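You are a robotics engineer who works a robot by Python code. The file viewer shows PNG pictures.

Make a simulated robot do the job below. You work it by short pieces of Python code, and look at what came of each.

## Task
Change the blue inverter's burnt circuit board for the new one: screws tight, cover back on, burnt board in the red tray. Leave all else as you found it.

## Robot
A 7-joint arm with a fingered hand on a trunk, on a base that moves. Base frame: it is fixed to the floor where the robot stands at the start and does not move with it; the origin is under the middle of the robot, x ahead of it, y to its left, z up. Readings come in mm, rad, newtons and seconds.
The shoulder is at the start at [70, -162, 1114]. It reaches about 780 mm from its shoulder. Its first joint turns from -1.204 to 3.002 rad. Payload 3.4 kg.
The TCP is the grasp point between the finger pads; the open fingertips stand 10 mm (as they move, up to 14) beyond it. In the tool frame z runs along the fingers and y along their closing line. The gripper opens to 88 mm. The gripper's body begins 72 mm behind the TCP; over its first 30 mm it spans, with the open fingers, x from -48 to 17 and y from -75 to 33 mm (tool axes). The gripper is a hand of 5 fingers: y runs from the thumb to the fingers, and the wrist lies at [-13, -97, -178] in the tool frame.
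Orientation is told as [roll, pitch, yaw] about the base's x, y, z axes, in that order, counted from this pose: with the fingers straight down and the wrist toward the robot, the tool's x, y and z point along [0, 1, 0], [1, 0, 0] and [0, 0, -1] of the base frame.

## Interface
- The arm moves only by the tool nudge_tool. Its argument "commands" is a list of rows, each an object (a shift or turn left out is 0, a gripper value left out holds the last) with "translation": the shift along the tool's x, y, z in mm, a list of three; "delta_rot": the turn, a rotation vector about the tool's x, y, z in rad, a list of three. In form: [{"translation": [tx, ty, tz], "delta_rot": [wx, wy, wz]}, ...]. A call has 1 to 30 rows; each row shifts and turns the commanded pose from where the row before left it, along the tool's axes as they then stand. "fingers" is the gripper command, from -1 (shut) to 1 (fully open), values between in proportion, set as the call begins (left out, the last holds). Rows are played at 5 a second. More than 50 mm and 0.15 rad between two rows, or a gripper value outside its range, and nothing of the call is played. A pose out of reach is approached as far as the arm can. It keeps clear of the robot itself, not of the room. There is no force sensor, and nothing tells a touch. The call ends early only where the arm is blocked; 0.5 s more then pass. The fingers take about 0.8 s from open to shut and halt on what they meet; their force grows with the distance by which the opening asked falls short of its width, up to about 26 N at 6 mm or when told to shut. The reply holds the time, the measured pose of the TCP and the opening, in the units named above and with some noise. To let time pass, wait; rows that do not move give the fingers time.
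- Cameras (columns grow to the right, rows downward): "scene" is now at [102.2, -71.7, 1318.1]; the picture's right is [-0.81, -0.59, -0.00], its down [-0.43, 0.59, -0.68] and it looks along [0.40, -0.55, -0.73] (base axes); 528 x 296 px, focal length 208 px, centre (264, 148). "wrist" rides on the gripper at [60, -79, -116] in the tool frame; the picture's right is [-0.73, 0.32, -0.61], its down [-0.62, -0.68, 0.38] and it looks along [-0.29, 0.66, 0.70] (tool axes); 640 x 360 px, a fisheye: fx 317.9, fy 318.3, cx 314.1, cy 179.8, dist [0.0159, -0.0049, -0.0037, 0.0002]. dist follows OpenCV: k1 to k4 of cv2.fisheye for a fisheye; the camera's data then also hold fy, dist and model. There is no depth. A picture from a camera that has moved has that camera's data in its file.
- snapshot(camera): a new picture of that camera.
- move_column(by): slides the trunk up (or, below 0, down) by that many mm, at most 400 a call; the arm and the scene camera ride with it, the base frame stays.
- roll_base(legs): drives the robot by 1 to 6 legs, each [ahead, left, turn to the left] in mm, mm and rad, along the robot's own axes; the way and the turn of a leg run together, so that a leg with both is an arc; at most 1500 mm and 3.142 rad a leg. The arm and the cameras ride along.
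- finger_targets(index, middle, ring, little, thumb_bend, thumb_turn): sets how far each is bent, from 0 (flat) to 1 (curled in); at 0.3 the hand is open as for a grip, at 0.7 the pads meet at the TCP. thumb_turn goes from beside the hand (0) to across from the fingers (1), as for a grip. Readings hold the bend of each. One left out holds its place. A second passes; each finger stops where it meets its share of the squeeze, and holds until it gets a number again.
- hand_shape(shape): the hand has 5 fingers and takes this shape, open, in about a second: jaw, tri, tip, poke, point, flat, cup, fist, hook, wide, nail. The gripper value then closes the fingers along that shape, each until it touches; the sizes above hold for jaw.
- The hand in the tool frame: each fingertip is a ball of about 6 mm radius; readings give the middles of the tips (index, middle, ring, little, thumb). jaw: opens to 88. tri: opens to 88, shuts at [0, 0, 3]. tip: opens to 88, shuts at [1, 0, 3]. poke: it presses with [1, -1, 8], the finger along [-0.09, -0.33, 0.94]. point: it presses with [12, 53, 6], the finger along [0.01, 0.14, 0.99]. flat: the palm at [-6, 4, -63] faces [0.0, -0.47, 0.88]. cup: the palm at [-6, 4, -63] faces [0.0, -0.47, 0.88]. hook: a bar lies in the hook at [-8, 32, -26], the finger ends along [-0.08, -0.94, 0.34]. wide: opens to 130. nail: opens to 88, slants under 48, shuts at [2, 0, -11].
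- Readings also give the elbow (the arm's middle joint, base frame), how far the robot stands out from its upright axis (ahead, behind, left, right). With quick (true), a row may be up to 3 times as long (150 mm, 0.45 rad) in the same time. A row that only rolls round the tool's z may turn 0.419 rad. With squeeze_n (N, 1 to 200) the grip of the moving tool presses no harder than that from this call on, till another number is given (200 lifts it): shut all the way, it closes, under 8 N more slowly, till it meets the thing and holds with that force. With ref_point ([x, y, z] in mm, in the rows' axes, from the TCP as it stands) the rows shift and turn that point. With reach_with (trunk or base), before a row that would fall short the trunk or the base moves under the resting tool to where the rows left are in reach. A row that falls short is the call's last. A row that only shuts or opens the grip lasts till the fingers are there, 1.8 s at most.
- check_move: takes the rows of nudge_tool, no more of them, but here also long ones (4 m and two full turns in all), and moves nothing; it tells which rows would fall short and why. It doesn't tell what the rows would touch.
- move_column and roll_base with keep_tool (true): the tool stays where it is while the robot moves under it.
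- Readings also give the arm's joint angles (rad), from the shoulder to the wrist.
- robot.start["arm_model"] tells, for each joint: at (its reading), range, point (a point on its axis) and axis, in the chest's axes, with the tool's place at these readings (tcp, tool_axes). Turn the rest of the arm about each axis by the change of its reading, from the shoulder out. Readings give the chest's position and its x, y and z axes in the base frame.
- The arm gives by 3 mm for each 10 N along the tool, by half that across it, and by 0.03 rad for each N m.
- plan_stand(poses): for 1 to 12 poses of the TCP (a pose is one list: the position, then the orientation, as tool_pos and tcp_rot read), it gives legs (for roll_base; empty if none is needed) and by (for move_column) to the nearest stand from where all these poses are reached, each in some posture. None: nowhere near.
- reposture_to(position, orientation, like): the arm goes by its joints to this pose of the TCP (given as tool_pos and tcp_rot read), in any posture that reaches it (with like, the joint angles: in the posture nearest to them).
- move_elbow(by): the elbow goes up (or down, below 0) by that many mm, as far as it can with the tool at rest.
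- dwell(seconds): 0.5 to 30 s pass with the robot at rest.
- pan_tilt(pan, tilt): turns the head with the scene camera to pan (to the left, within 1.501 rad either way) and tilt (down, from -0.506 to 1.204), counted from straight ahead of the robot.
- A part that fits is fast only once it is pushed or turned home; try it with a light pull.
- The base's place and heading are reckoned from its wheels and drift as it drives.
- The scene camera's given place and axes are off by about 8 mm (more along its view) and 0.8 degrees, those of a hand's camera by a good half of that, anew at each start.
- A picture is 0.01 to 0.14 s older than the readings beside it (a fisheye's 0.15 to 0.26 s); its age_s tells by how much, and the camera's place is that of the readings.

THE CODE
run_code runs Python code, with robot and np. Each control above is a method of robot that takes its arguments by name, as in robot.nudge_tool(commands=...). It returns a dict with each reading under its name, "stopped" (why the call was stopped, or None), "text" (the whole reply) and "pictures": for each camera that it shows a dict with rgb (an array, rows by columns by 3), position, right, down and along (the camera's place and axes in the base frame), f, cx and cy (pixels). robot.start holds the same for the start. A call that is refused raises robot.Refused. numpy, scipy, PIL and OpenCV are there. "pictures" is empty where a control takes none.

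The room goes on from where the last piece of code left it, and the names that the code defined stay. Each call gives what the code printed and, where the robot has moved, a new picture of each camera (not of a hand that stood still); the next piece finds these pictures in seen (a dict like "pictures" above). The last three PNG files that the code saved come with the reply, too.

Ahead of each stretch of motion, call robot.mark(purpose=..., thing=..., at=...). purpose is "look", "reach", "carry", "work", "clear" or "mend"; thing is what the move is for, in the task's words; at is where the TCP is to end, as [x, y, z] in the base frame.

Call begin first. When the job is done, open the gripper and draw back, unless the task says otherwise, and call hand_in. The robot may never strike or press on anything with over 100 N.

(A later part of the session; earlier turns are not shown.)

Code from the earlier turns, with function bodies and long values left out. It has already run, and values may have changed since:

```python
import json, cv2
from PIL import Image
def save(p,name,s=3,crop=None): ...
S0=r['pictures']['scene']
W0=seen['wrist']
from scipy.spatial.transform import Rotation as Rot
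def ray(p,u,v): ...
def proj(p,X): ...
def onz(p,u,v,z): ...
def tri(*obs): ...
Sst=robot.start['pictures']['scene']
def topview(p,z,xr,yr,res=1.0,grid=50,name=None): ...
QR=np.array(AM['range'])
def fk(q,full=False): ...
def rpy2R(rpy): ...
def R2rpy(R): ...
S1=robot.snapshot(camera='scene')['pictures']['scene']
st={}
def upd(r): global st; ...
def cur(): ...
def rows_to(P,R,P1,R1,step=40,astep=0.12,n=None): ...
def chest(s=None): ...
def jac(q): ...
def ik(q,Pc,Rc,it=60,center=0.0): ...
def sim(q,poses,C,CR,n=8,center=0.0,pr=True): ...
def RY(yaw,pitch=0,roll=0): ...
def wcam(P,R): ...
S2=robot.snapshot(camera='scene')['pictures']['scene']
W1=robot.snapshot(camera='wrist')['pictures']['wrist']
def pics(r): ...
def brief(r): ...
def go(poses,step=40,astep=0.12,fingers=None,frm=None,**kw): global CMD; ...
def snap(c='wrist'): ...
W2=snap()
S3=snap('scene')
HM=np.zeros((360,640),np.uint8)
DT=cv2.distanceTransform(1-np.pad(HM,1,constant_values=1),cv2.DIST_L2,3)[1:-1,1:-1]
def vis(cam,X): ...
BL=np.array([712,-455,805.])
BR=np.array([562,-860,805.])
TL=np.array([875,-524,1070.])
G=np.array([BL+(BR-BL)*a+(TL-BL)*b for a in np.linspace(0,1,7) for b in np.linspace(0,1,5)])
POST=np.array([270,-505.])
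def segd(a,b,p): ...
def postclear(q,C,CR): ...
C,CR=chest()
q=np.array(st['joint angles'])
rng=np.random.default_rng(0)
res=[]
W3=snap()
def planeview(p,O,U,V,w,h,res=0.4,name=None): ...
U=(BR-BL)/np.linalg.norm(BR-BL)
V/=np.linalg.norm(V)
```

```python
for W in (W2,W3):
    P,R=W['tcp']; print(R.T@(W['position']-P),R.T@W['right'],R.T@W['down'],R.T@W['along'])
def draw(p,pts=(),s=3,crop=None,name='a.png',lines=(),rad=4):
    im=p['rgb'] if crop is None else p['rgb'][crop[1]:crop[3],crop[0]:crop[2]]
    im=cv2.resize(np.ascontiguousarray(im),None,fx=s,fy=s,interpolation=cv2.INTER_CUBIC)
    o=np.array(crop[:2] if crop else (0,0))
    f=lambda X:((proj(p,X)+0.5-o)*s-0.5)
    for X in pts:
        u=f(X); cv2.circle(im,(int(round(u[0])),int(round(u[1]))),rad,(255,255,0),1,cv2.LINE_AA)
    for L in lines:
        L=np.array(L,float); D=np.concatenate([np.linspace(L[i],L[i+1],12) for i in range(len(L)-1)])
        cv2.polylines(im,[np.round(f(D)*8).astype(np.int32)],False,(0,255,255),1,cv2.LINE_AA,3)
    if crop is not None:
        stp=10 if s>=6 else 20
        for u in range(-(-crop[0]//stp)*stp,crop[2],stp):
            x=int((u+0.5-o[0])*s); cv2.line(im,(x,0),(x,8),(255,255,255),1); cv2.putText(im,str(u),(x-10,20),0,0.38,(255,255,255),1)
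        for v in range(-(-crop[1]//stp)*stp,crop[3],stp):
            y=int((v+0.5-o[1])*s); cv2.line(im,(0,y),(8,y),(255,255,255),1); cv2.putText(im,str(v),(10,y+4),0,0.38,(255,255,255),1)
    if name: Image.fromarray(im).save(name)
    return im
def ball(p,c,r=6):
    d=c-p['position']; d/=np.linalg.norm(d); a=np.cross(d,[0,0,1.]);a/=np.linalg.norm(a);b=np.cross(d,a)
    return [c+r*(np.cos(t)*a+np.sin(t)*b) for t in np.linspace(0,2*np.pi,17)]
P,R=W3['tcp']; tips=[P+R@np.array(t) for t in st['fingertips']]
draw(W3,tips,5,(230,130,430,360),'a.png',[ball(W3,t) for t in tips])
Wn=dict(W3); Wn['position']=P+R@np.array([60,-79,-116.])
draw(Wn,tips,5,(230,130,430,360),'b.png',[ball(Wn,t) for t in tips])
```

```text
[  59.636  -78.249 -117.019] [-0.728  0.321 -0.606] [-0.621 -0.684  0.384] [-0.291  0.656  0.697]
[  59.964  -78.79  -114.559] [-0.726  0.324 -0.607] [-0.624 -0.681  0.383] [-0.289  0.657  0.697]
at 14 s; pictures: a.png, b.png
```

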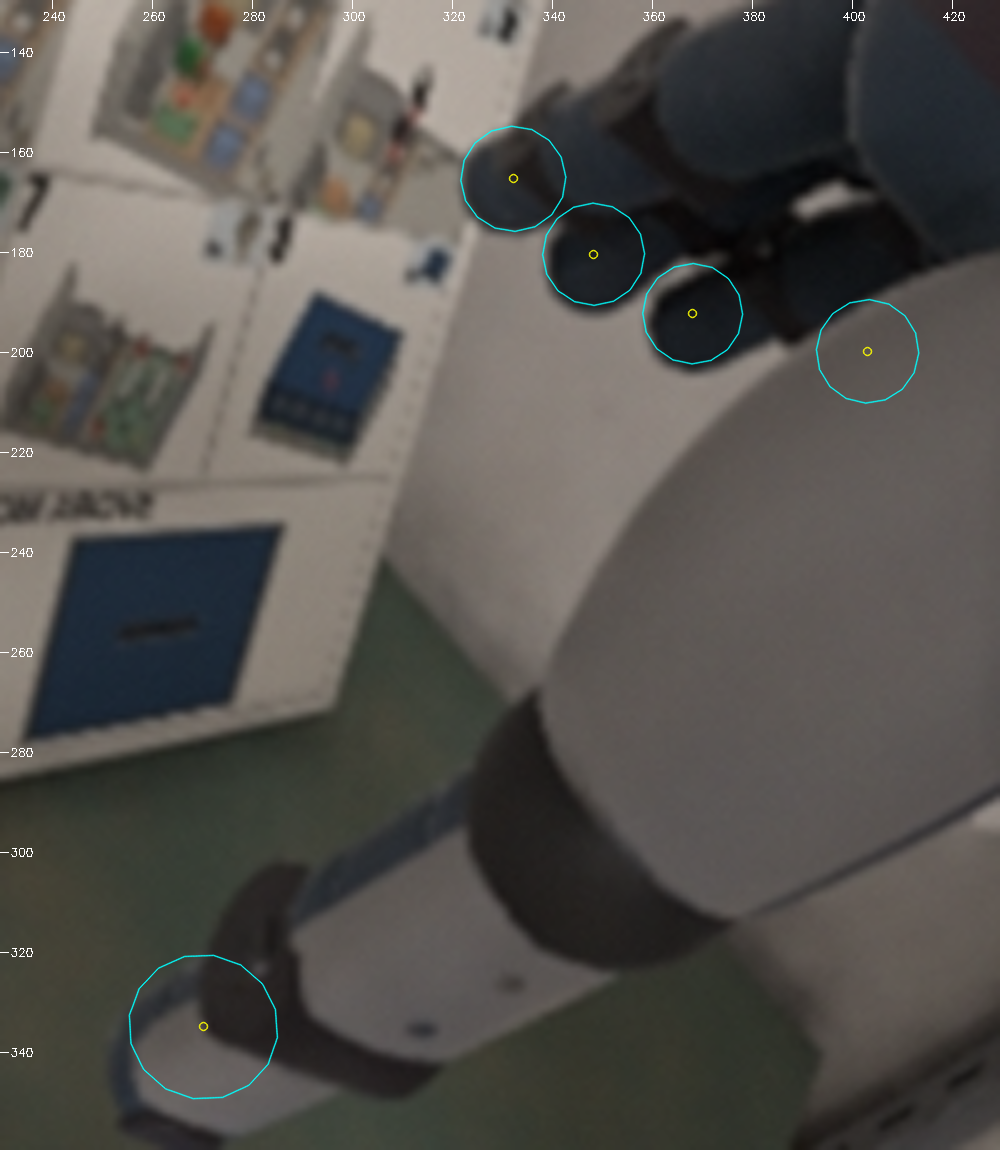

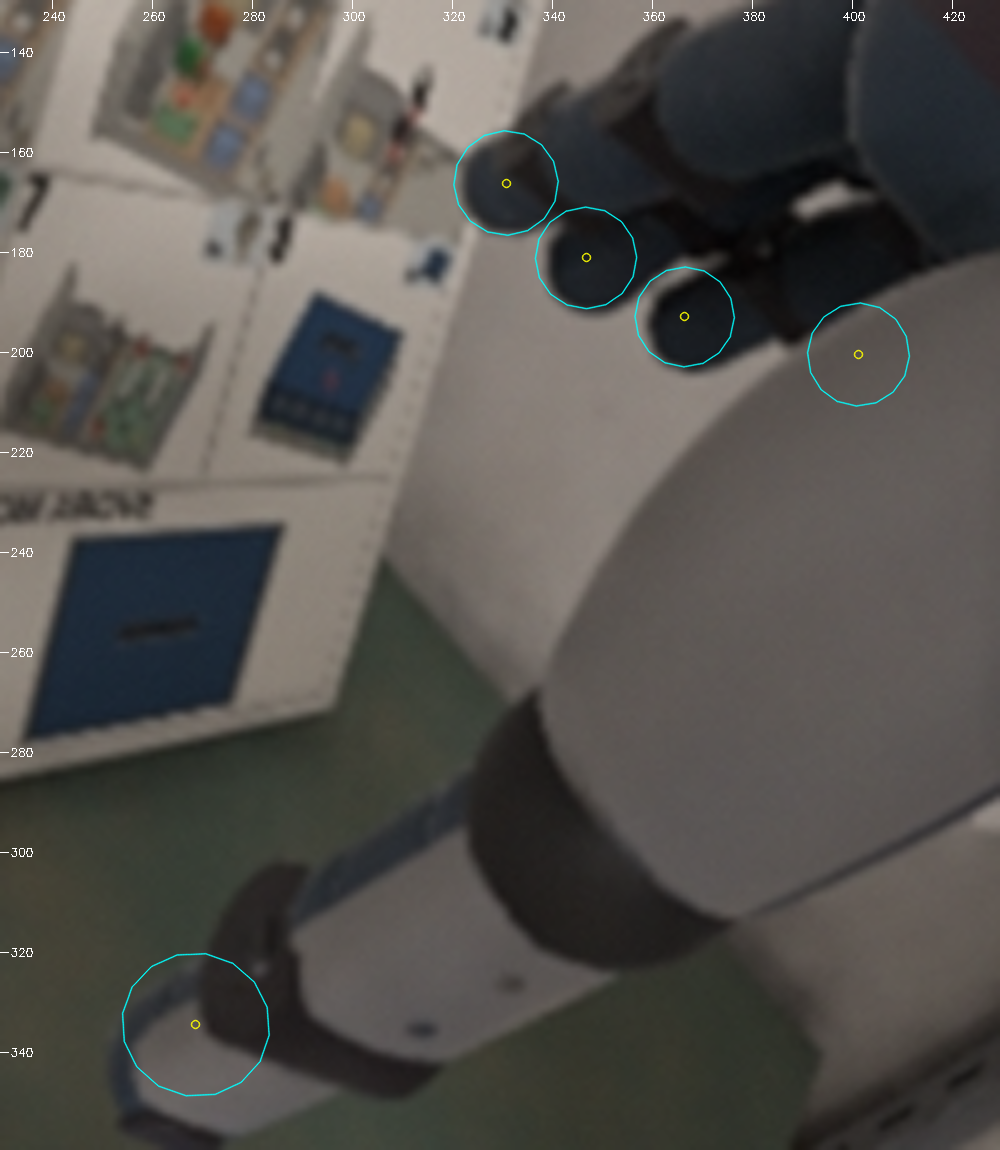

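```python
for i in range(6):
    r=robot.snapshot(camera='wrist'); p=r['pictures']['wrist']; print(p['position'],p['along'],p['right'],p['age_s'])
print(r['text'], r['taken'])
C,CR=chest(); p,R=fk(np.array(st['joint angles'])); print(C+CR@p, R2rpy(CR@R), st['tool_pos'],st['tcp_rot'])
```

```text
[ 595.8 -354.5 1154.8] [ 0.092 -0.928 -0.361] [-0.705 -0.316  0.634] 0.222
[ 595.8 -354.5 1154.8] [ 0.092 -0.928 -0.361] [-0.705 -0.316  0.634] 0.222
[ 595.8 -354.5 1154.8] [ 0.092 -0.928 -0.361] [-0.705 -0.316  0.634] 0.222
[ 595.8 -354.5 1154.8] [ 0.092 -0.928 -0.361] [-0.705 -0.316  0.634] 0.222
[ 595.8 -354.5 1154.8] [ 0.092 -0.928 -0.361] [-0.705 -0.316  0.634] 0.222
[ 595.8 -354.5 1154.8] [ 0.092 -0.928 -0.361] [-0.705 -0.316  0.634] 0.222
taken 
[ 591.135 -488.036 1082.792] [ 0.08  -0.451 -1.22 ] [590.3, -487.1, 1081.9] [0.078, -0.449, -1.219]
at 14 s; pictures: none, as the robot has not moved
```

```python
for z in (250,300,350,400):
    print(z,[np.round(np.linalg.norm(onz(W1,u/2.5,v/2.5,z)[:2]-[50,90])) for u,v in [(2,858),(35,828),(110,815),(195,842),(268,890)]],[np.round(onz(W1,u/2.5,v/2.5,z)[:2]-[50,90]).tolist() for u,v in [(2,858),(35,828),(110,815),(195,842),(268,890)]])
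def allik(Pc,Rc,n=40,seed=0):
    rng=np.random.default_rng(seed); out=[]
    qs=np.array([1.7,1.1,-2.0,1.6,-2.3,1.0,-1.4])
    for i in range(n):
        q=np.clip(qs+rng.normal(0,0.6,7),QR[:,0],QR[:,1])
        q,ep,er=ik(q,Pc,Rc,it=50)
        if ep<0.5 and er<0.003: out.append(q)
    return out
def margin(q): return np.min(np.minimum(q-QR[:,0],QR[:,1]-q))
def stand(x,y,h,z): return np.array([x,y,z]),Rot.from_euler('z',h).as_matrix()
keys=[('handle',[490,-365,905],RY(-0.15),1310),('handle up',[490,-365,1010],RY(-0.15),1310),('cover up',[465,-635,1010],RY(-1.55),1250),('cover',[465,-635,905],RY(-1.55),1250),
('driver',[550,-138,1000],RY(-0.15),1450),('driver up',[550,-138,1100],RY(-0.15),1450),('screw',[430,-370,1000],RY(-0.6),1450),('screw',[560,-470,1000],RY(-0.6),1450),('park',[710,-410,1020],RY(-0.6),1450),
('board',[500,-420,850],RY(-0.15),1310),('board',[500,-420,850],RY(-1.72),1310),('new',[655,-30,850],RY(-0.15),1310),('new',[655,-30,850],RY(-1.72),1310),('tray',[835,125,850],RY(-0.15),1200),('tray',[835,125,850],RY(0.3),1200)]
for b in [(110,55,0.42)]:
  for nm,P,R,z in keys:
    C,CR=stand(*b,z); sols=allik(CR.T@(np.array(P,float)-C),CR.T@R,16)
    sols=[s for s in sols if s[5]>0 and s[2]<0]
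    if not sols: print(nm,'none'); continue
    s=max(sols,key=margin); print(nm,len(sols),s.round(2),'m',round(margin(s),2),'post',round(postclear(s,C,CR)),'elb',(C+CR@fk(s,True)[2][3]).round())
```

```text
250 [np.float64(245.0), np.float64(255.0), np.float64(257.0), np.float64(253.0), np.float64(256.0)] [[73.0, 234.0], [133.0, 217.0], [209.0, 150.0], [248.0, 50.0], [251.0, -50.0]]
300 [np.float64(240.0), np.float64(252.0), np.float64(259.0), np.float64(257.0), np.float64(260.0)] [[86.0, 224.0], [143.0, 208.0], [215.0, 144.0], [253.0, 49.0], [255.0, -47.0]]
350 [np.float64(235.0), np.float64(251.0), np.float64(261.0), np.float64(261.0), np.float64(263.0)] [[99.0, 214.0], [153.0, 199.0], [222.0, 138.0], [257.0, 48.0], [260.0, -43.0]]
400 [np.float64(232.0), np.float64(250.0), np.float64(263.0), np.float64(265.0), np.float64(267.0)] [[112.0, 204.0], [163.0, 190.0], [228.0, 132.0], [261.0, 47.0], [264.0, -39.0]]
handle 12 [ 1.97  2.38 -2.42  1.77 -2.25  0.49 -2.77] m 0.15 post 150 elb [ 163. -347. 1210.]
handle up 15 [ 1.14  2.22 -1.96  2.   -2.43  0.26 -2.1 ] m 0.34 post 140 elb [ 203. -366. 1370.]
cover up 15 [ 0.15  1.92 -1.61  1.04 -0.91  0.41 -2.03] m 0.64 post 145 elb [ 349. -342. 1330.]
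cover 16 [ 0.25  1.63 -1.78  0.81 -0.92  0.33 -1.96] m 0.78 post 149 elb [ 362. -348. 1240.]
driver none
driver up none
screw 4 [ 2.04  2.56 -2.54  1.84 -2.86  0.65 -2.04] m 0.0 post 182 elb [ 119. -316. 1315.]
screw 6 [ 2.63  2.38 -2.42  1.15 -2.39  0.7  -2.86] m 0.14 post 167 elb [ 253. -305. 1256.]
park 16 [ 0.89  1.25 -1.87  0.76 -1.71  0.25 -2.12] m 0.7 post 277 elb [ 438. -285. 1366.]
board none
board 14 [ 0.69  1.49 -1.85  1.45 -2.21  0.91 -0.48] m 0.51 post 211 elb [ 389. -331. 1265.]
new 14 [ 1.42  0.79 -2.49  1.66 -2.8   0.89 -0.76] m 0.06 post 409 elb [ 527. -160. 1253.]
new 14 [ 1.35  0.44 -2.4   1.06 -1.51  1.28 -0.3 ] m 0.14 post 443 elb [ 537.  -56. 1226.]
tray 16 [ 1.34  0.32 -1.88  0.61 -2.04  0.83 -1.91] m 0.58 post 443 elb [ 534.  -10. 1124.]
tray 16 [ 1.4   0.41 -2.05  0.69 -1.66  0.53 -2.48] m 0.52 post 443 elb [ 541.  -39. 1137.]
at 14 s; pictures: none, as the robot has not moved
```

```python
def simp(q,poses,b,z,n=8,center=0.0):
    C,CR=stand(*b,z); mn=1e9
    for nm,P1,R1 in poses:
        Pc=CR.T@(np.array(P1,float)-C); Rc=CR.T@R1
        p,R=fk(q); dR=Rot.from_matrix(R.T@Rc).as_rotvec(); mn=1e9; me=0
        for i in range(1,n+1):
            q,ep,er=ik(q,p+(Pc-p)*i/n,R@Rot.from_rotvec(dR*i/n).as_matrix(),it=25,center=center); mn=min(mn,postclear(q,C,CR)); me=max(me,ep)
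        print('  ',nm,'q',q.round(2),'elb',(C+CR@fk(q,True)[2][3]).round(),'err',round(me,1),round(er,3),'post',round(mn))
    return q
q=np.array(st['joint angles'])
for b in [(50,90,0),(100,40,0),(110,50,-0.15),(120,60,0.1)]:
    print(b)
    q1=simp(q,[('pre',[490,-365,1000],RY(-0.15)),('handle',[490,-365,905],RY(-0.15)),('up',[490,-365,1010],RY(-0.15)),('over',[470,-635,1010],RY(-1.6)),('down',[470,-635,905],RY(-1.6)),('up',[470,-600,1000],RY(-1.5)),('b',[500,-420,1050],RY(-0.7))],b,1270)
    q1=simp(q1,[('b',[500,-420,1050],RY(-0.7)),('drv up',[550,-138,1100],RY(-0.15)),('drv',[550,-138,1000],RY(-0.15)),('drv up',[550,-138,1100],RY(-0.15)),('scr',[430,-370,1000],RY(-0.5)),('scr',[560,-470,1000],RY(-0.5)),('park',[710,-410,1020],RY(-0.5))],b,1370)
```

```text
(50, 90, 0)
   pre q [ 1.96  1.58 -2.29  1.75 -1.96  0.66 -2.62] elb [ 144. -379. 1261.] err 0.0 0.0 post 134
   handle q [ 1.66  1.39 -2.39  1.58 -2.3   0.3  -2.15] elb [ 196. -371. 1257.] err 0.0 0.0 post 134
   up q [ 2.03  1.59 -2.31  1.76 -1.94  0.7  -2.64] elb [ 140. -380. 1260.] err 0.0 0.0 post 134
   over q [ 1.54  1.05 -2.41  0.37 -1.34  0.86 -2.05] elb [ 288. -329. 1244.] err 10.3 0.019 post 96
   down q [ 1.22  0.96 -2.56  0.26 -0.94  0.68 -2.07] elb [ 290. -314. 1184.] err 32.8 0.031 post 127
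   up q [ 1.75  1.14 -2.56  0.72 -1.53  0.81 -1.86] elb [ 265. -344. 1273.] err 0.0 0.0 post 119
   b q [ 2.33  1.51 -2.52  1.69 -2.12  1.   -2.07] elb [ 160. -378. 1277.] err 0.0 0.0 post 107
   b q [ 1.95  1.36 -2.56  1.57 -2.3   0.66 -1.71] elb [ 202. -369. 1378.] err 0.0 0.0 post 132
   drv up q [ 1.93  0.93 -2.4   2.03 -2.41  0.89 -1.49] elb [ 313. -307. 1421.] err 0.0 0.0 post 144
   drv q [ 1.6   0.85 -2.36  1.85 -2.69  0.81 -1.28] elb [ 338. -290. 1358.] err 0.0 0.0 post 205
   drv up q [ 1.93  0.93 -2.4   2.03 -2.41  0.89 -1.49] elb [ 313. -307. 1421.] err 0.0 0.0 post 203
   scr q [ 1.81  1.54 -2.55  1.83 -2.72  0.62 -1.56] elb [ 149. -379. 1354.] err 0.0 0.0 post 150
   scr q [ 1.47  1.06 -2.42  0.88 -1.14  0.23 -2.84] elb [ 285. -330. 1333.] err 0.0 0.0 post 135
   park q [ 1.05  0.61 -0.5   0.37 -2.5   0.73 -2.99] elb [ 359. -235. 1263.] err 32.3 0.049 post 174
(100, 40, 0)
   pre q [ 1.9   1.74 -2.2   2.07 -2.2   0.8  -2.4 ] elb [ 147. -429. 1245.] err 0.0 0.0 post 87
   handle q [ 1.77  1.52 -2.5   1.9  -2.7   0.48 -1.83] elb [ 204. -428. 1254.] err 0.0 0.0 post 94
   up q [ 1.95  1.76 -2.2   2.08 -2.17  0.84 -2.44] elb [ 144. -428. 1242.] err 0.0 0.0 post 96
   over q [ 1.9   1.41 -2.34  1.11 -2.01  1.08 -1.61] elb [ 241. -422. 1274.] err 0.0 0.0 post 53
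   down q [ 1.45  1.2  -2.4   0.86 -1.77  0.72 -1.48] elb [ 295. -402. 1235.] err 0.0 0.0 post 62
   up q [ 1.96  1.5  -2.35  1.33 -2.14  1.11 -1.55] elb [ 217. -427. 1269.] err 0.0 0.0 post 57
   b q [ 2.1   1.7  -2.2   2.02 -2.26  1.21 -1.96] elb [ 163. -430. 1248.] err 0.0 0.0 post 59
   b q [ 1.93  1.56 -2.46  1.91 -2.51  0.9  -1.61] elb [ 198. -429. 1358.] err 0.0 0.0 post 93
   drv up q [ 1.85  0.9  -2.31  2.26 -2.5   1.13 -1.3 ] elb [ 375. -349. 1410.] err 0.0 0.0 post 88
   drv q [ 1.55  0.81 -2.33  2.07 -2.78  1.06 -1.14] elb [ 397. -330. 1346.] err 0.0 0.0 post 191
   drv up q [ 1.85  0.9  -2.31  2.26 -2.5   1.13 -1.3 ] elb [ 375. -349. 1410.] err 0.0 0.0 post 188
   scr q [ 1.79  1.68 -2.55  2.1  -2.85  0.8  -1.52] elb [ 156. -429. 1343.] err 3.2 0.013 post 88
   scr q [ 1.72  1.24 -2.56  1.39 -2.37  0.34 -1.68] elb [ 285. -408. 1364.] err 0.0 0.0 post 85
   park q [ 1.54  0.76 -2.46  0.83 -1.47  0.37 -2.29] elb [ 405. -319. 1340.] err 0.0 0.0 post 110
(110, 50, -0.15)
   pre q [ 1.95  1.5  -2.32  2.02 -2.2   0.72 -2.32] elb [ 155. -429. 1269.] err 0.0 0.0 post 84
   handle q [ 1.62  1.33 -2.34  1.86 -2.66  0.47 -1.83] elb [ 204. -425. 1255.] err 0.0 0.0 post 97
   up q [ 2.02  1.51 -2.34  2.03 -2.16  0.75 -2.35] elb [ 152. -429. 1269.] err 0.0 0.0 post 98
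   over q [ 1.8   1.18 -2.34  1.03 -1.9   1.01 -1.62] elb [ 249. -414. 1283.] err 0.0 0.0 post 59
   down q [ 1.41  1.01 -2.31  0.75 -1.74  0.75 -1.57] elb [ 290. -393. 1222.] err 0.0 0.0 post 70
   up q [ 1.87  1.25 -2.38  1.26 -2.03  1.03 -1.52] elb [ 226. -420. 1286.] err 0.0 0.0 post 64
   b q [ 2.13  1.45 -2.34  1.97 -2.22  1.09 -1.86] elb [ 169. -428. 1285.] err 0.0 0.0 post 64
   b q [ 1.85  1.31 -2.43  1.86 -2.49  0.83 -1.53] elb [ 209. -424. 1376.] err 0.0 0.0 post 94
   drv up q [ 1.81  0.74 -2.24  2.2  -2.47  1.09 -1.33] elb [ 364. -345. 1411.] err 0.0 0.0 post 94
   drv q [ 1.53  0.67 -2.28  2.01 -2.75  1.04 -1.21] elb [ 381. -329. 1341.] err 0.0 0.0 post 188
   drv up q [ 1.81  0.74 -2.25  2.2  -2.47  1.09 -1.33] elb [ 364. -344. 1411.] err 0.0 0.0 post 186
   scr q [ 1.13  1.48 -1.88  2.07 -2.85  0.81 -1.5 ] elb [ 154. -428. 1339.] err 0.0 0.0 post 93
   scr q [ 1.3   1.16 -1.9   1.32 -2.21  0.5  -2.1 ] elb [ 251. -410. 1322.] err 0.0 0.0 post 88
   park q [ 1.32  0.63 -1.83  0.67 -1.77  0.59 -2.5 ] elb [ 383. -315. 1297.] err 0.0 0.0 post 100
(120, 60, 0.1)
   pre q [ 1.77  1.98 -2.04  2.07 -2.1   0.78 -2.6 ] elb [ 138. -394. 1238.] err 0.0 0.0 post 108
   handle q [ 1.91  1.86 -2.51  1.91 -2.46  0.5  -2.29] elb [ 174. -398. 1224.] err 0.0 0.0 post 121
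   up q [ 1.75  1.99 -1.99  2.08 -2.08  0.8  -2.61] elb [ 137. -394. 1241.] err 0.0 0.0 post 122
   over q [ 1.87  1.62 -2.19  1.07 -2.09  1.08 -1.75] elb [ 248. -400. 1257.] err 0.0 0.0 post 70
   down q [ 1.41  1.35 -2.45  0.81 -1.65  0.62 -1.58] elb [ 316. -380. 1236.] err 0.0 0.0 post 79
   up q [ 1.92  1.72 -2.18  1.31 -2.22  1.13 -1.71] elb [ 219. -402. 1247.] err 0.0 0.0 post 74
   b q [ 1.91  1.94 -1.95  2.04 -2.24  1.2  -2.12] elb [ 157. -397. 1232.] err 0.0 0.0 post 76
   b q [ 1.89  1.85 -2.32  1.92 -2.49  0.9  -1.84] elb [ 179. -399. 1332.] err 0.0 0.0 post 117
   drv up q [ 1.88  1.19 -2.35  2.38 -2.57  1.18 -1.39] elb [ 367. -356. 1392.] err 0.0 0.0 post 109
   drv q [ 1.14  1.16 -1.87  2.18 -2.86  1.15 -1.4 ] elb [ 364. -350. 1301.] err 0.0 0.0 post 181
   drv up q [ 1.38  1.28 -1.76  2.38 -2.55  1.29 -1.58] elb [ 346. -367. 1343.] err 0.0 0.0 post 157
   scr q [ 1.77  2.   -2.47  2.09 -2.83  0.73 -1.75] elb [ 130. -390. 1326.] err 0.0 0.0 post 108
   scr q [ 1.73  1.49 -2.51  1.4  -2.29  0.33 -1.92] elb [ 279. -393. 1355.] err 0.0 0.0 post 103
   park q [ 1.61  0.98 -2.53  0.98 -1.63  0.32 -2.18] elb [ 416. -320. 1355.] err 0.0 0.0 post 120
at 14 s; pictures: none, as the robot has not moved
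```

```python
from scipy.optimize import least_squares
CAM={'S0':S0,'Sst':Sst,'S1':S1,'S2':S2,'S3':S3,'W0':W0,'W1':W1,'W2':W2,'W3':W3}
OB=[]
def ob(name,cam,x,y,s=1,o=(0,0)): OB.append((name,cam,x/s+o[0]-0.5,y/s+o[1]-0.5))
for n,x,y in [('hFL',110,937),('hBL',63,770),('hBR',181,731),('or+',350,626),('gr+',293,568),('shBL',620,536),('shBR',1112,478),('shTL',606,132),('shTR',1145,85),('invBLt',474,643),('rh1',597,553),('blkFL',358,946),('invFLb',588,966),('invFRt',1013,743),('invBRt',838,539),('hdlL',660,684),('hdlR',812,646)]: ob(n,'S3',x,y,6,(190,40))
for n,x,y in [('hFL',633,306),('hBL',769,201),('gr+',1216,303),('blkFL',763,617),('bench',465,688)]: ob(n,'W0',x,y,2.5)
for n,x,y in [('hFL',565,613),('hBL',675,484),('hBR',750,560),('shBL',1040,785),('lt',100,185),('trBL',642,186),('trBR',750,298),('seam',580,733)]: ob(n,'W1',x,y,2.5)
for n,x,y in [('hFL',53,483),('hBL',183,304),('hBR',289,371),('or+',425,475),('gr+',467,334),('shBL',781,573),('shBR',1078,812),('invBLt',578,575),('rh1',750,570),('blkFL',217,720),('bench',18,838),('trBL',157,15),('trBR',281,96),('seam',97,631)]: ob(n,'W2',x,y,2.5)
for n,x,y in [('shBL',134,773),('shBR',741,679),('shTL',259,12),('shTR',859,287),('rh1',87,824)]: ob(n,'W3',x,y,2.5)
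for n,x,y in [('bench',722,700),('lt',214,793),('seam',688,616),('shBL',880,389),('invFLb',865,603),('or+',745,433)]: ob(n,'S2',x,y,3)
for n,x,y in [('bench',806,655),('lt',371,500),('shTL',1255,164),('invFLb',1035,641),('invFRt',1453,637),('trBR',768,323),('trBL',675,317),('hdlL',1158,484),('hdlR',1290,497)]: ob(n,'S0',x,y,3)
for n,x,y in [('invFLb',597,567),('invBLt',470,393),('blkFL',436,610),('hdlL',592,375),('hdlR',682,336),('shBL',587,330)]: ob(n,'Sst',x,y,3)
for n,x,y in [('shTL',804,247),('invFLb',778,708),('hdlL',822,519),('trBR',417,495),('bench',556,850)]: ob(n,'S1',x,y,3)
OLD=('S0','Sst','S1','W0')
def adj(p,m,b=None):
    Rc=np.stack([p['right'],p['down'],p['along']],1); Rc=Rot.from_matrix(Rc).as_matrix()
    pos=p['position']+Rc@m[:3]; Rc=Rc@Rot.from_rotvec(m[3:6]).as_matrix()
    if b is not None:
        Rb=Rot.from_euler('z',b[2]).as_matrix(); pos=Rb@pos+[b[0],b[1],0]; Rc=Rb@Rc
    q=dict(p); q['position']=pos; q['right'],q['down'],q['along']=Rc.T; return q
names=sorted({o[0] for o in OB}); cams=list(CAM)
X0=np.array([tri(*[(CAM[c],u,v) for n,c,u,v in OB if n==nm])[0] for nm in names])
def unpack(x):
    ms,mw,b=x[:6],x[6:12],x[12:15]; nz=x[15:15+6*len(cams)].reshape(-1,6); X=x[15+6*len(cams):].reshape(-1,3)
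    cs={c:adj(CAM[c],(ms if c[0]=='S' else mw)+nz[i],b if c in OLD else None) for i,c in enumerate(cams)}
    return ms,mw,b,nz,X,cs
def resid(x):
    ms,mw,b,nz,X,cs=unpack(x)
    r=[(proj(cs[c],X[names.index(n)])-[u,v])/0.6 for n,c,u,v in OB]
    return np.concatenate(r+[ms/[5,5,8,.01,.01,.01],mw/[2.5,2.5,3,.005,.005,.005],b/[4,4,.005],(nz/[.8,.8,.8,.002,.002,.002]).ravel()])
x0=np.r_[np.zeros(15+6*len(cams)),X0.ravel()]
sol=least_squares(resid,x0,loss='soft_l1',x_scale='jac')
MS,MW,BO,nz,X,cs=unpack(sol.x); print(MS,MW,BO)
for n,x in zip(names,X): print(n,x.round(1),[ (c,round(float(np.linalg.norm(proj(cs[c],x)-[u,v])),1)) for nn,c,u,v in OB if nn==n])
# post: vertical line
def az(p,u,v): o,d=ray(p,u,v); return o[:2],d[:2]/np.linalg.norm(d[:2])
A=np.zeros((2,2));bb=np.zeros(2)
for p,u,v in [(cs['S1'],1368/3,212/3),(cs['Sst'],962/3,140/3),(cs['S3'],190+1279/6,40+747/6),(cs['W3'],1090/2.5,838/2.5)]:
    o,d=az(p,u-.5,v-.5); M=np.eye(2)-np.outer(d,d); A+=M; bb+=M@o; print(o,d)
print(np.linalg.solve(A,bb))
```

```text
[ 5.674  7.243  3.779 -0.001  0.005  0.01 ] [ 0.622 -3.205  0.852  0.001  0.003 -0.002] [ 0.638 -0.398  0.002]
bench [418.2 -16.1 797.4] [('W0', 0.6), ('W2', 0.4), ('S2', 1.1), ('S0', 0.9), ('S1', 0.5)]
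blkFL [ 511.  -106.   807.9] [('S3', 0.5), ('W0', 0.7), ('W2', 0.5), ('Sst', 0.3)]
gr+ [ 643.  -151.9  998.9] [('S3', 0.0), ('W0', 0.2), ('W2', 0.2)]
hBL [726.6  -1.6 816.3] [('S3', 0.2), ('W0', 0.3), ('W1', 0.4), ('W2', 0.4)]
hBR [715.6 -81.5 814.9] [('S3', 0.2), ('W1', 0.1), ('W2', 0.0)]
hFL [591.8  18.7 816.7] [('S3', 0.2), ('W0', 0.4), ('W1', 0.3), ('W2', 0.2)]
hdlL [ 508.1 -321.6  926.2] [('S3', 0.2), ('S0', 1.1), ('Sst', 1.3), ('S1', 0.4)]
hdlR [ 478.6 -413.   933.6] [('S3', 0.3), ('S0', 0.9), ('Sst', 0.5)]
invBLt [ 608.7 -253.9  907.2] [('S3', 0.1), ('W2', 0.3), ('Sst', 0.6)]
invBRt [-1278.3  2102.6  3714.1] [('S3', 0.0)]
invFLb [ 421.1 -216.9  817.2] [('S3', 0.4), ('S2', 0.3), ('S0', 0.5), ('Sst', 0.5), ('S1', 0.3)]
invFRt [ 373.3 -487.5  900.8] [('S3', 0.0), ('S0', 0.0)]
lt [610.  460.8 798.6] [('W1', 0.2), ('S2', 0.2), ('S0', 0.4)]
or+ [ 559.7 -147.4 1029.9] [('S3', 0.7), ('W2', 0.3), ('S2', 1.2)]
rh1 [ 704.5 -429.9  814.8] [('S3', 0.3), ('W2', 0.3), ('W3', 0.1)]
seam [533.1 -31.5 803.1] [('W1', 1.5), ('W2', 0.4), ('S2', 1.6)]
shBL [ 715.  -463.6  809.5] [('S3', 0.2), ('W1', 0.8), ('W2', 0.1), ('W3', 0.1), ('S2', 0.4), ('Sst', 0.6)]
shBR [ 553.2 -853.9  809. ] [('S3', 0.2), ('W2', 0.2), ('W3', 0.1)]
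shTL [ 852.9 -520.6 1070. ] [('S3', 0.2), ('W3', 0.1), ('S0', 0.4), ('S1', 0.1)]
shTR [ 693.6 -912.4 1069.9] [('S3', 0.1), ('W3', 0.0)]
trBL [957.4 167.3 816.5] [('W1', 1.0), ('W2', 0.8), ('S0', 0.2)]
trBR [932.6  27.8 819.2] [('W1', 0.4), ('W2', 0.3), ('S0', 0.4), ('S1', 0.4)]
[130.768 -56.943] [ 0.286 -0.958]
[ 96.657 -73.077] [ 0.362 -0.932]
[166.489  39.173] [ 0.18  -0.984]
[ 597.618 -356.124] [-0.536 -0.844]
[ 337.898 -753.471]
at 14 s; pictures: none, as the robot has not moved
```

```python
POST=np.array([275,-517.])
WPn=np.array([59.6,-78.6,-115.5])
def cal(p):
    q=adj(p,MW if p.get('model')=='fisheye' else MS); return q
robot.mark(purpose="reach", thing="inverter cover handle", at=[494,-367,1000])
r=go([([416,-367,1075],RY(-0.165))],fingers=0.3)
W4=snap()
r=upd(robot.roll_base(legs=[[78,0,0]])); brief(r); CMD=None
print(r['robot x, y, heading'])
W5=snap()
r=upd(robot.move_column(by=-75)); brief(r)
W6=snap()
save(W4,'a.png',2.5);save(W5,'b.png',2.5);save(W6,'c.png',2.5)
```

```text
stop None t 16.8 pos [413.1, -368.5, 1077.5] rot [0.004, -0.004, -0.164] w 56.8 q [1.82, 1.885, -1.958, 2.018, -1.958, 0.862, -2.714] elb [54.0, -377.0, 1283.9]
stop None t 18.5 pos [489.6, -367.8, 1077.3] rot [0.004, -0.004, -0.166] w 56.8 q [1.819, 1.883, -1.96, 2.019, -1.962, 0.862, -2.709] elb [132.7, -372.5, 1288.5]
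[126.6, 88.7, 0.004]
stop None t 19.8 pos [491.0, -367.5, 1001.3] rot [0.004, -0.004, -0.166] w 56.8 q [1.847, 1.885, -1.984, 2.016, -1.967, 0.864, -2.714] elb [131.2, -373.8, 1208.2]
at 20 s; pictures: scene, wrist, a.png, b.png, c.png
```

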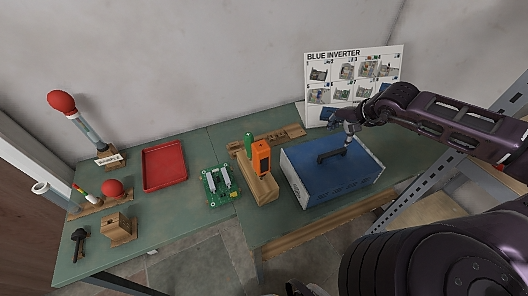

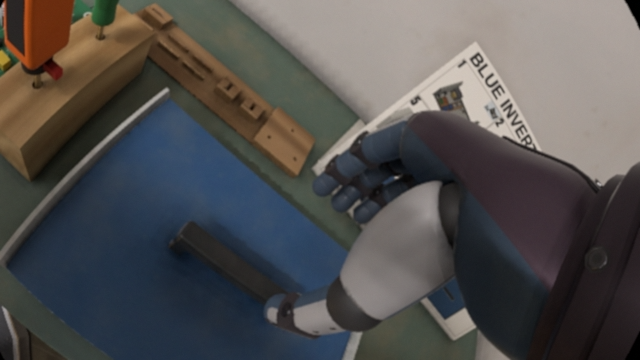

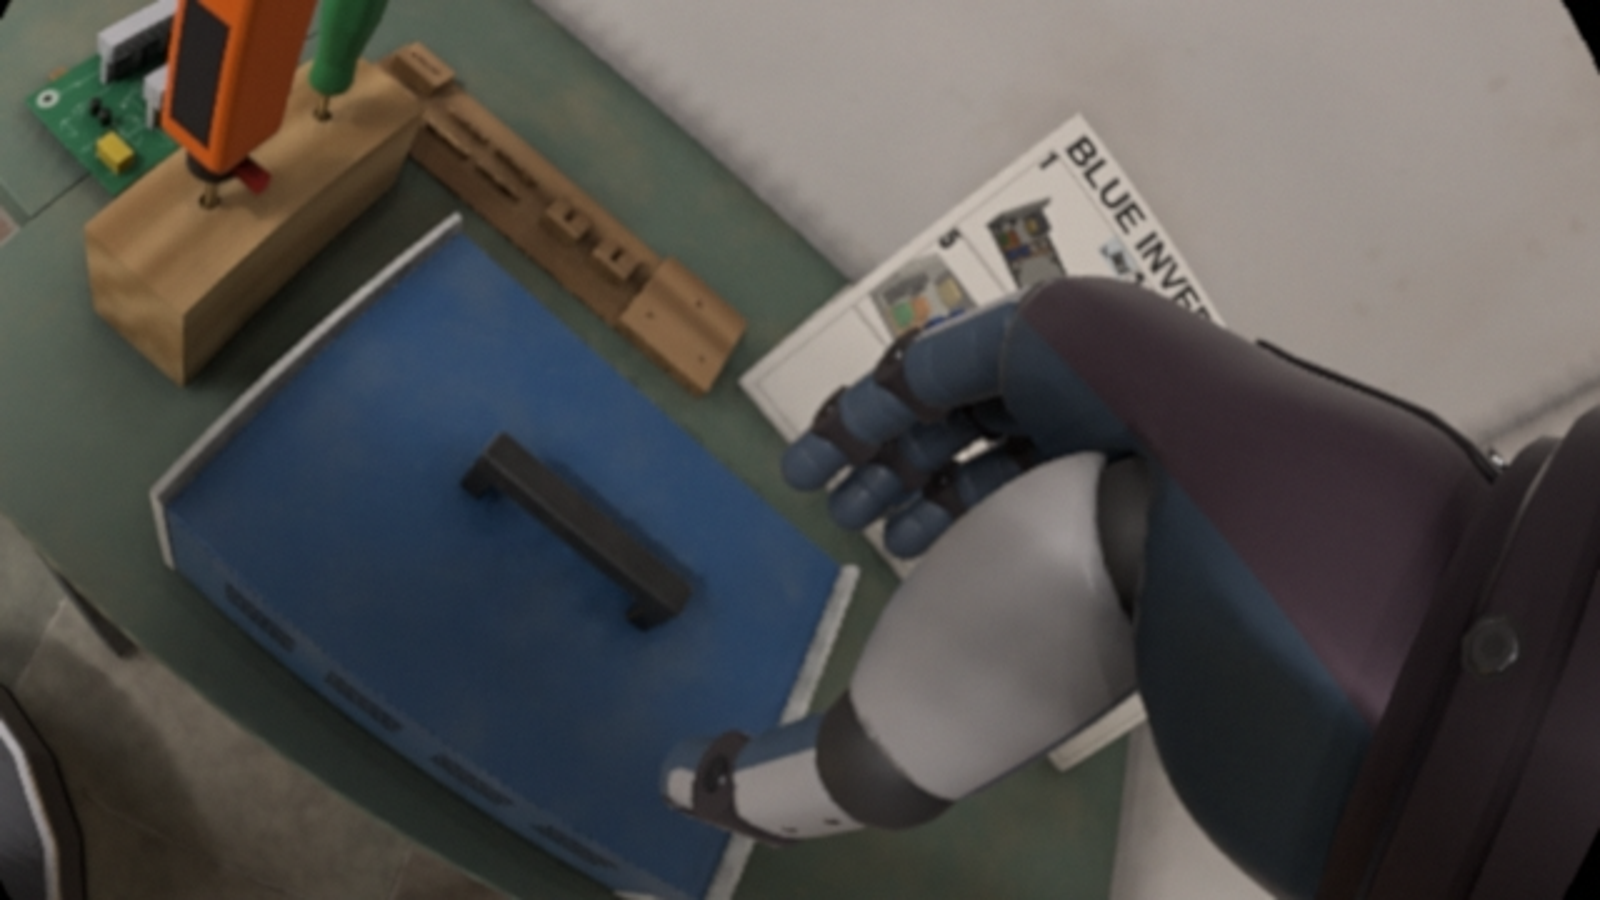

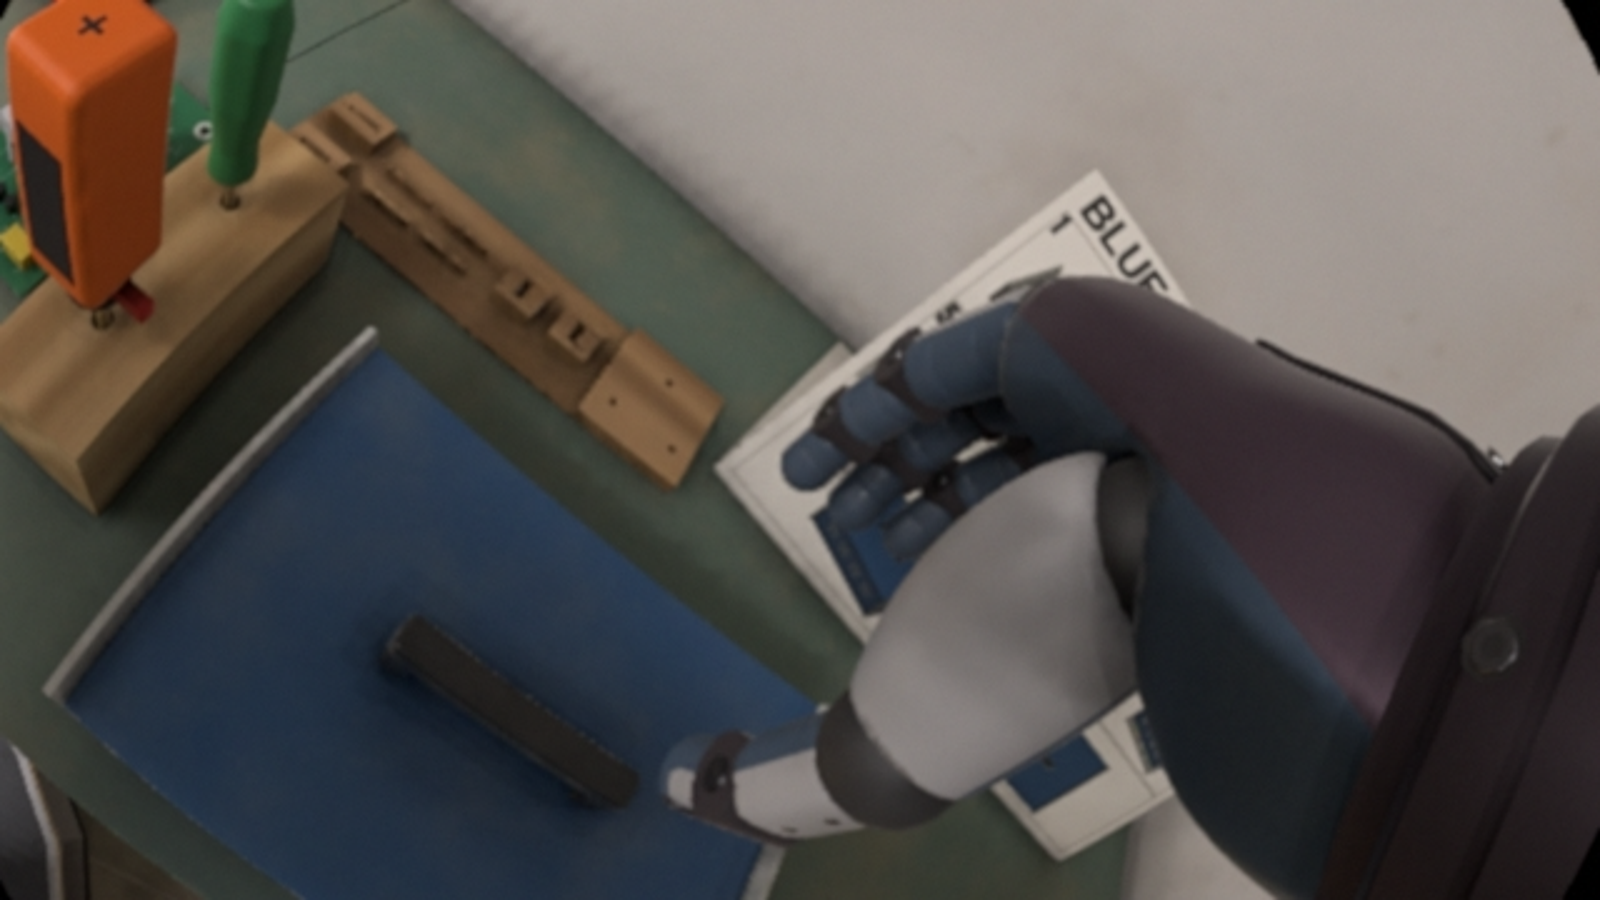

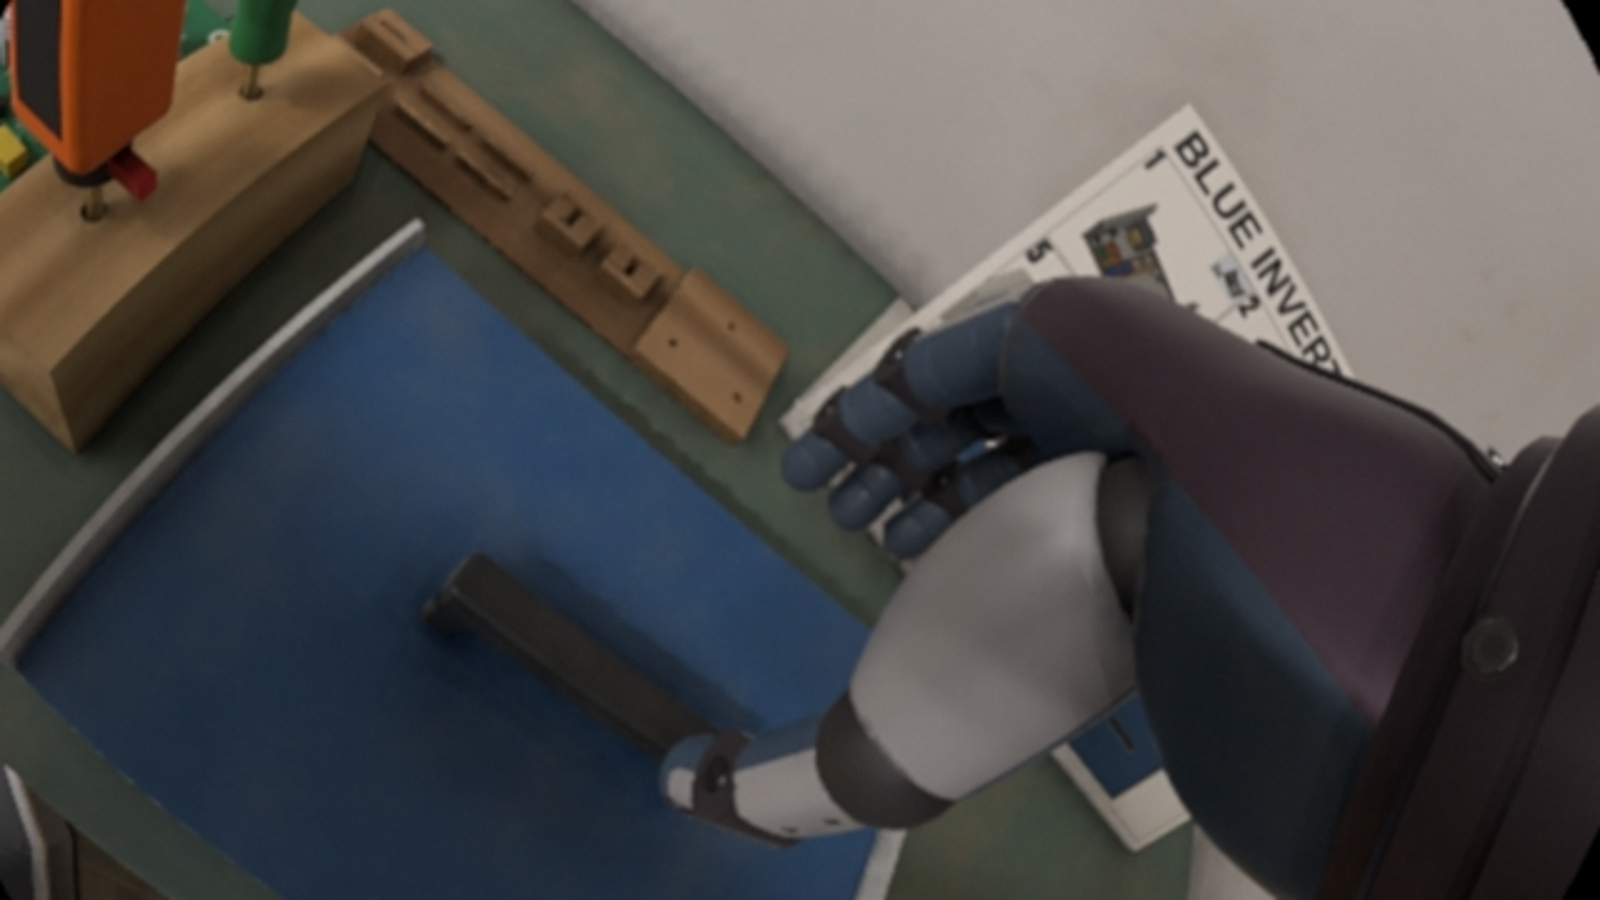

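```python
CAM.update(W4=W4,W5=W5,W6=W6)
OB=[o for o in OB if o[0] not in('invBRt','hdlL','hdlR')]
for n,x,y in [('hFL',48,98),('rh1',702,358),('rh2',651,314),('rh3',699,303),('shBL',739,381),('shTL',1079,113),('shBR',1060,770),('hole_o',209,203),('hole_g',322,116),('blkFRb',185,385),('blkFRt',185,313),('pBL',457,213),('pFL',151,494),('pBR',856,566),('hTLb',503,432),('hTLf',487,451),('hTRb',692,587),('hTRf',672,611),('cvBL',462,232),('cvFL',170,511),('red',258,180)]: ob(n,'W4',x,y,2.5)
for n,x,y in [('hBR',204,130),('or+',92,25),('rh1',671,448),('rh2',613,401),('rh3',669,383),('shBL',714,468),('shTL',1096,169),('shBR',1059,860),('hole_o',103,321),('hole_g',230,203),('blkFRb',96,513),('blkFRt',78,458),('pBL',370,327),('pFL',44,690),('hTLb',417,615),('hTLf',395,643),('hTRb',639,776),('hTRf',619,806),('cvBL',379,349),('cvFL',68,705),('red',142,307)]: ob(n,'W5',x,y,2.5)
for n,x,y in [('rh1',737,397),('rh2',673,342),('rh3',731,325),('shBL',779,420),('shTL',1188,104),('shBR',1134,850),('hole_o',93,213),('hole_g',250,93),('blkFRb',77,453),('blkFRt',52,371),('pBL',417,219),('hTLb',478,551),('hTLf',450,582),('cvBL',425,248),('cvFL',17,667),('red',142,181)]: ob(n,'W6',x,y,2.5)
ob('rh2','W2',701,544,2.5); ob('rh3','W2',736,513,2.5); ob('rh3','W3',3,750,2.5)
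OB=[o for o in OB if o[0]!='pBR']
EP={c:0 for c in OLD}; EP.update({c:1 for c in('S2','S3','W1','W2','W3','W4')}); EP.update(W5=2,W6=2)
def BA(ref=2,pr=True):
    global MS,MW,PT,CS,EPO
    from collections import Counter
    cnt=Counter(o[0] for o in OB); obs=[o for o in OB if cnt[o[0]]>1]
    names=sorted({o[0] for o in obs}); cams=sorted({o[1] for o in obs}); ne=max(EP.values())+1
    X0=np.array([tri(*[(CAM[c],u,v) for n,c,u,v in obs if n==nm])[0] for nm in names])
    idx={c:([names.index(o[0]) for o in obs if o[1]==c],np.array([o[2:] for o in obs if o[1]==c])) for c in cams}
    k=12+3*ne
    def unpack(x):
        ms,mw,b=x[:6],x[6:12],x[12:k].reshape(-1,3); nz=x[k:k+6*len(cams)].reshape(-1,6); X=x[k+6*len(cams):].reshape(-1,3)
        cs={c:adj(CAM[c],(ms if c[0]=='S' else mw)+nz[i],b[EP[c]] if EP[c]!=ref else None) for i,c in enumerate(cams)}
        return ms,mw,b,nz,X,cs
    def resid(x):
        ms,mw,b,nz,X,cs=unpack(x)
        r=[((proj(cs[c],X[idx[c][0]])-idx[c][1])/0.5).ravel() for c in cams]
        return np.concatenate(r+[ms/[5,5,8,.01,.01,.01],mw/[2.5,2.5,3,.005,.005,.005],(b/[3,3,.004]).ravel(),(nz/[.8,.8,.8,.002,.002,.002]).ravel()])
    sol=least_squares(resid,np.r_[np.zeros(k+6*len(cams)),X0.ravel()],loss='soft_l1',x_scale='jac',max_nfev=40)
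    MS,MW,EPO,nz,X,CS=unpack(sol.x); PT=dict(zip(names,X))
    print('MS',MS,'MW',MW,'epochs',EPO.tolist())
    if pr:
        for n,x in PT.items():
            if pr is True or n in pr: print(n,x.round(1),[ (c,round(float(np.linalg.norm(proj(CS[c],x)-[u,v])),1)) for nn,c,u,v in obs if nn==n])
BA()
```

```text
MS [ 7.117  7.706  4.331 -0.001  0.002  0.008] MW [ 0.029 -3.026  0.221  0.001  0.001 -0.005] epochs [[-0.2906124297212377, 0.26650510366457913, 0.0007357285316891794], [-1.015168226786026, 0.6386070743604382, -0.0013236954693416827], [1.111016627013569e-15, -1.3847008434582331e-15, 2.3703279463394447e-18]]
bench [416.2 -15.5 797. ] [('W0', 0.7), ('W2', 0.4), ('S2', 1.0), ('S0', 1.0), ('S1', 0.4)]
blkFL [ 509.3 -105.3  807.2] [('S3', 0.4), ('W0', 0.7), ('W2', 0.4), ('Sst', 0.3)]
blkFRb [ 503.4 -174.2  805.1] [('W4', 0.4), ('W5', 1.0), ('W6', 0.5)]
blkFRt [ 503.9 -174.5  871.6] [('W4', 0.5), ('W5', 0.3), ('W6', 1.0)]
cvBL [ 604.9 -261.   898.7] [('W4', 0.7), ('W5', 0.1), ('W6', 0.5)]
cvFL [ 422.6 -225.3  895.7] [('W4', 0.3), ('W5', 0.4), ('W6', 0.5)]
gr+ [ 641.6 -151.   998.3] [('S3', 0.0), ('W0', 0.2), ('W2', 0.2)]
hBL [724.7  -0.5 815.3] [('S3', 0.2), ('W0', 0.3), ('W1', 0.4), ('W2', 0.5)]
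hBR [713.4 -80.3 814.7] [('S3', 0.2), ('W1', 0.1), ('W2', 0.1), ('W5', 0.1)]
hFL [590.4  19.5 815.2] [('S3', 0.2), ('W0', 0.4), ('W1', 0.2), ('W2', 0.4), ('W4', 0.2)]
hTLb [ 504.8 -321.9  931.1] [('W4', 0.1), ('W5', 0.1), ('W6', 0.1)]
hTLf [ 492.2 -318.6  934.4] [('W4', 0.8), ('W5', 0.4), ('W6', 0.7)]
hTRb [ 485.8 -415.3  933.5] [('W4', 0.3), ('W5', 0.2)]
hTRf [ 473.1 -411.3  932.1] [('W4', 0.3), ('W5', 0.2)]
hole_g [ 642.4 -154.2  872.7] [('W4', 0.2), ('W5', 0.0), ('W6', 0.2)]
hole_o [ 557.9 -145.5  872. ] [('W4', 0.1), ('W5', 0.2), ('W6', 0.1)]
invBLt [ 608.  -253.5  905.4] [('S3', 0.2), ('W2', 0.2), ('Sst', 0.4)]
invFLb [ 420.1 -216.6  815.6] [('S3', 0.4), ('S2', 0.3), ('S0', 0.4), ('Sst', 0.4), ('S1', 0.3)]
invFRt [ 372.3 -485.8  900.2] [('S3', 0.0), ('S0', 0.0)]
lt [607.2 461.4 798.9] [('W1', 0.2), ('S2', 0.1), ('S0', 0.3)]
or+ [ 558.7 -146.7 1028.8] [('S3', 0.6), ('W2', 0.2), ('S2', 1.0), ('W5', 0.0)]
pBL [ 606.3 -253.8  907.2] [('W4', 0.1), ('W5', 0.3), ('W6', 0.3)]
pFL [ 422.3 -217.1  901.2] [('W4', 0.2), ('W5', 0.1)]
red [ 556.4 -172.4  909.9] [('W4', 0.5), ('W5', 0.2), ('W6', 0.2)]
rh1 [ 701.9 -427.5  817. ] [('S3', 0.2), ('W2', 0.7), ('W3', 0.2), ('W4', 0.2), ('W5', 0.2), ('W6', 0.3)]
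rh2 [ 708.8 -382.4  817.2] [('W4', 0.1), ('W5', 0.1), ('W6', 0.1), ('W2', 0.4)]
rh3 [ 744.3 -410.4  817.8] [('W4', 0.4), ('W5', 0.2), ('W6', 0.4), ('W2', 0.3), ('W3', 0.1)]
seam [531.1 -30.7 802.6] [('W1', 1.4), ('W2', 0.3), ('S2', 1.6)]
shBL [ 713.5 -462.2  808. ] [('S3', 0.2), ('W1', 1.0), ('W2', 0.4), ('W3', 0.1), ('S2', 0.3), ('Sst', 0.4), ('W4', 0.5), ('W5', 0.3), ('W6', 0.4)]
shBR [ 552.6 -846.   811.2] [('S3', 0.7), ('W2', 0.5), ('W3', 0.2), ('W4', 0.5), ('W5', 0.2), ('W6', 0.4)]
shTL [ 852.6 -520.  1068.3] [('S3', 0.2), ('W3', 0.1), ('S0', 0.5), ('S1', 0.2), ('W4', 0.3), ('W5', 0.2), ('W6', 0.2)]
shTR [ 692.6 -910.4 1068. ] [('S3', 0.2), ('W3', 0.1)]
trBL [954.9 168.7 815.7] [('W1', 1.0), ('W2', 0.7), ('S0', 0.2)]
trBR [930.2  29.2 818.6] [('W1', 0.4), ('W2', 0.3), ('S0', 0.4), ('S1', 0.3)]
at 20 s; pictures: none, as the robot has not moved
```

```python
a=topview(CS['W5'],932,(440,540),(-440,-300),0.15,10); b=topview(CS['W4'],932,(440,540),(-440,-300),0.15,10)
Image.fromarray(np.clip(np.hstack([a,b]).astype(float)*1.8,0,255).astype(np.uint8)).save('a.png')
topview(CS['W4'],897,(340,660),(-560,-180),0.3,20,'b.png')
topview(CS['W5'],897,(340,660),(-560,-180),0.3,20,'c.png');
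```

```text
at 20 s; pictures: a.png, b.png, c.png
```

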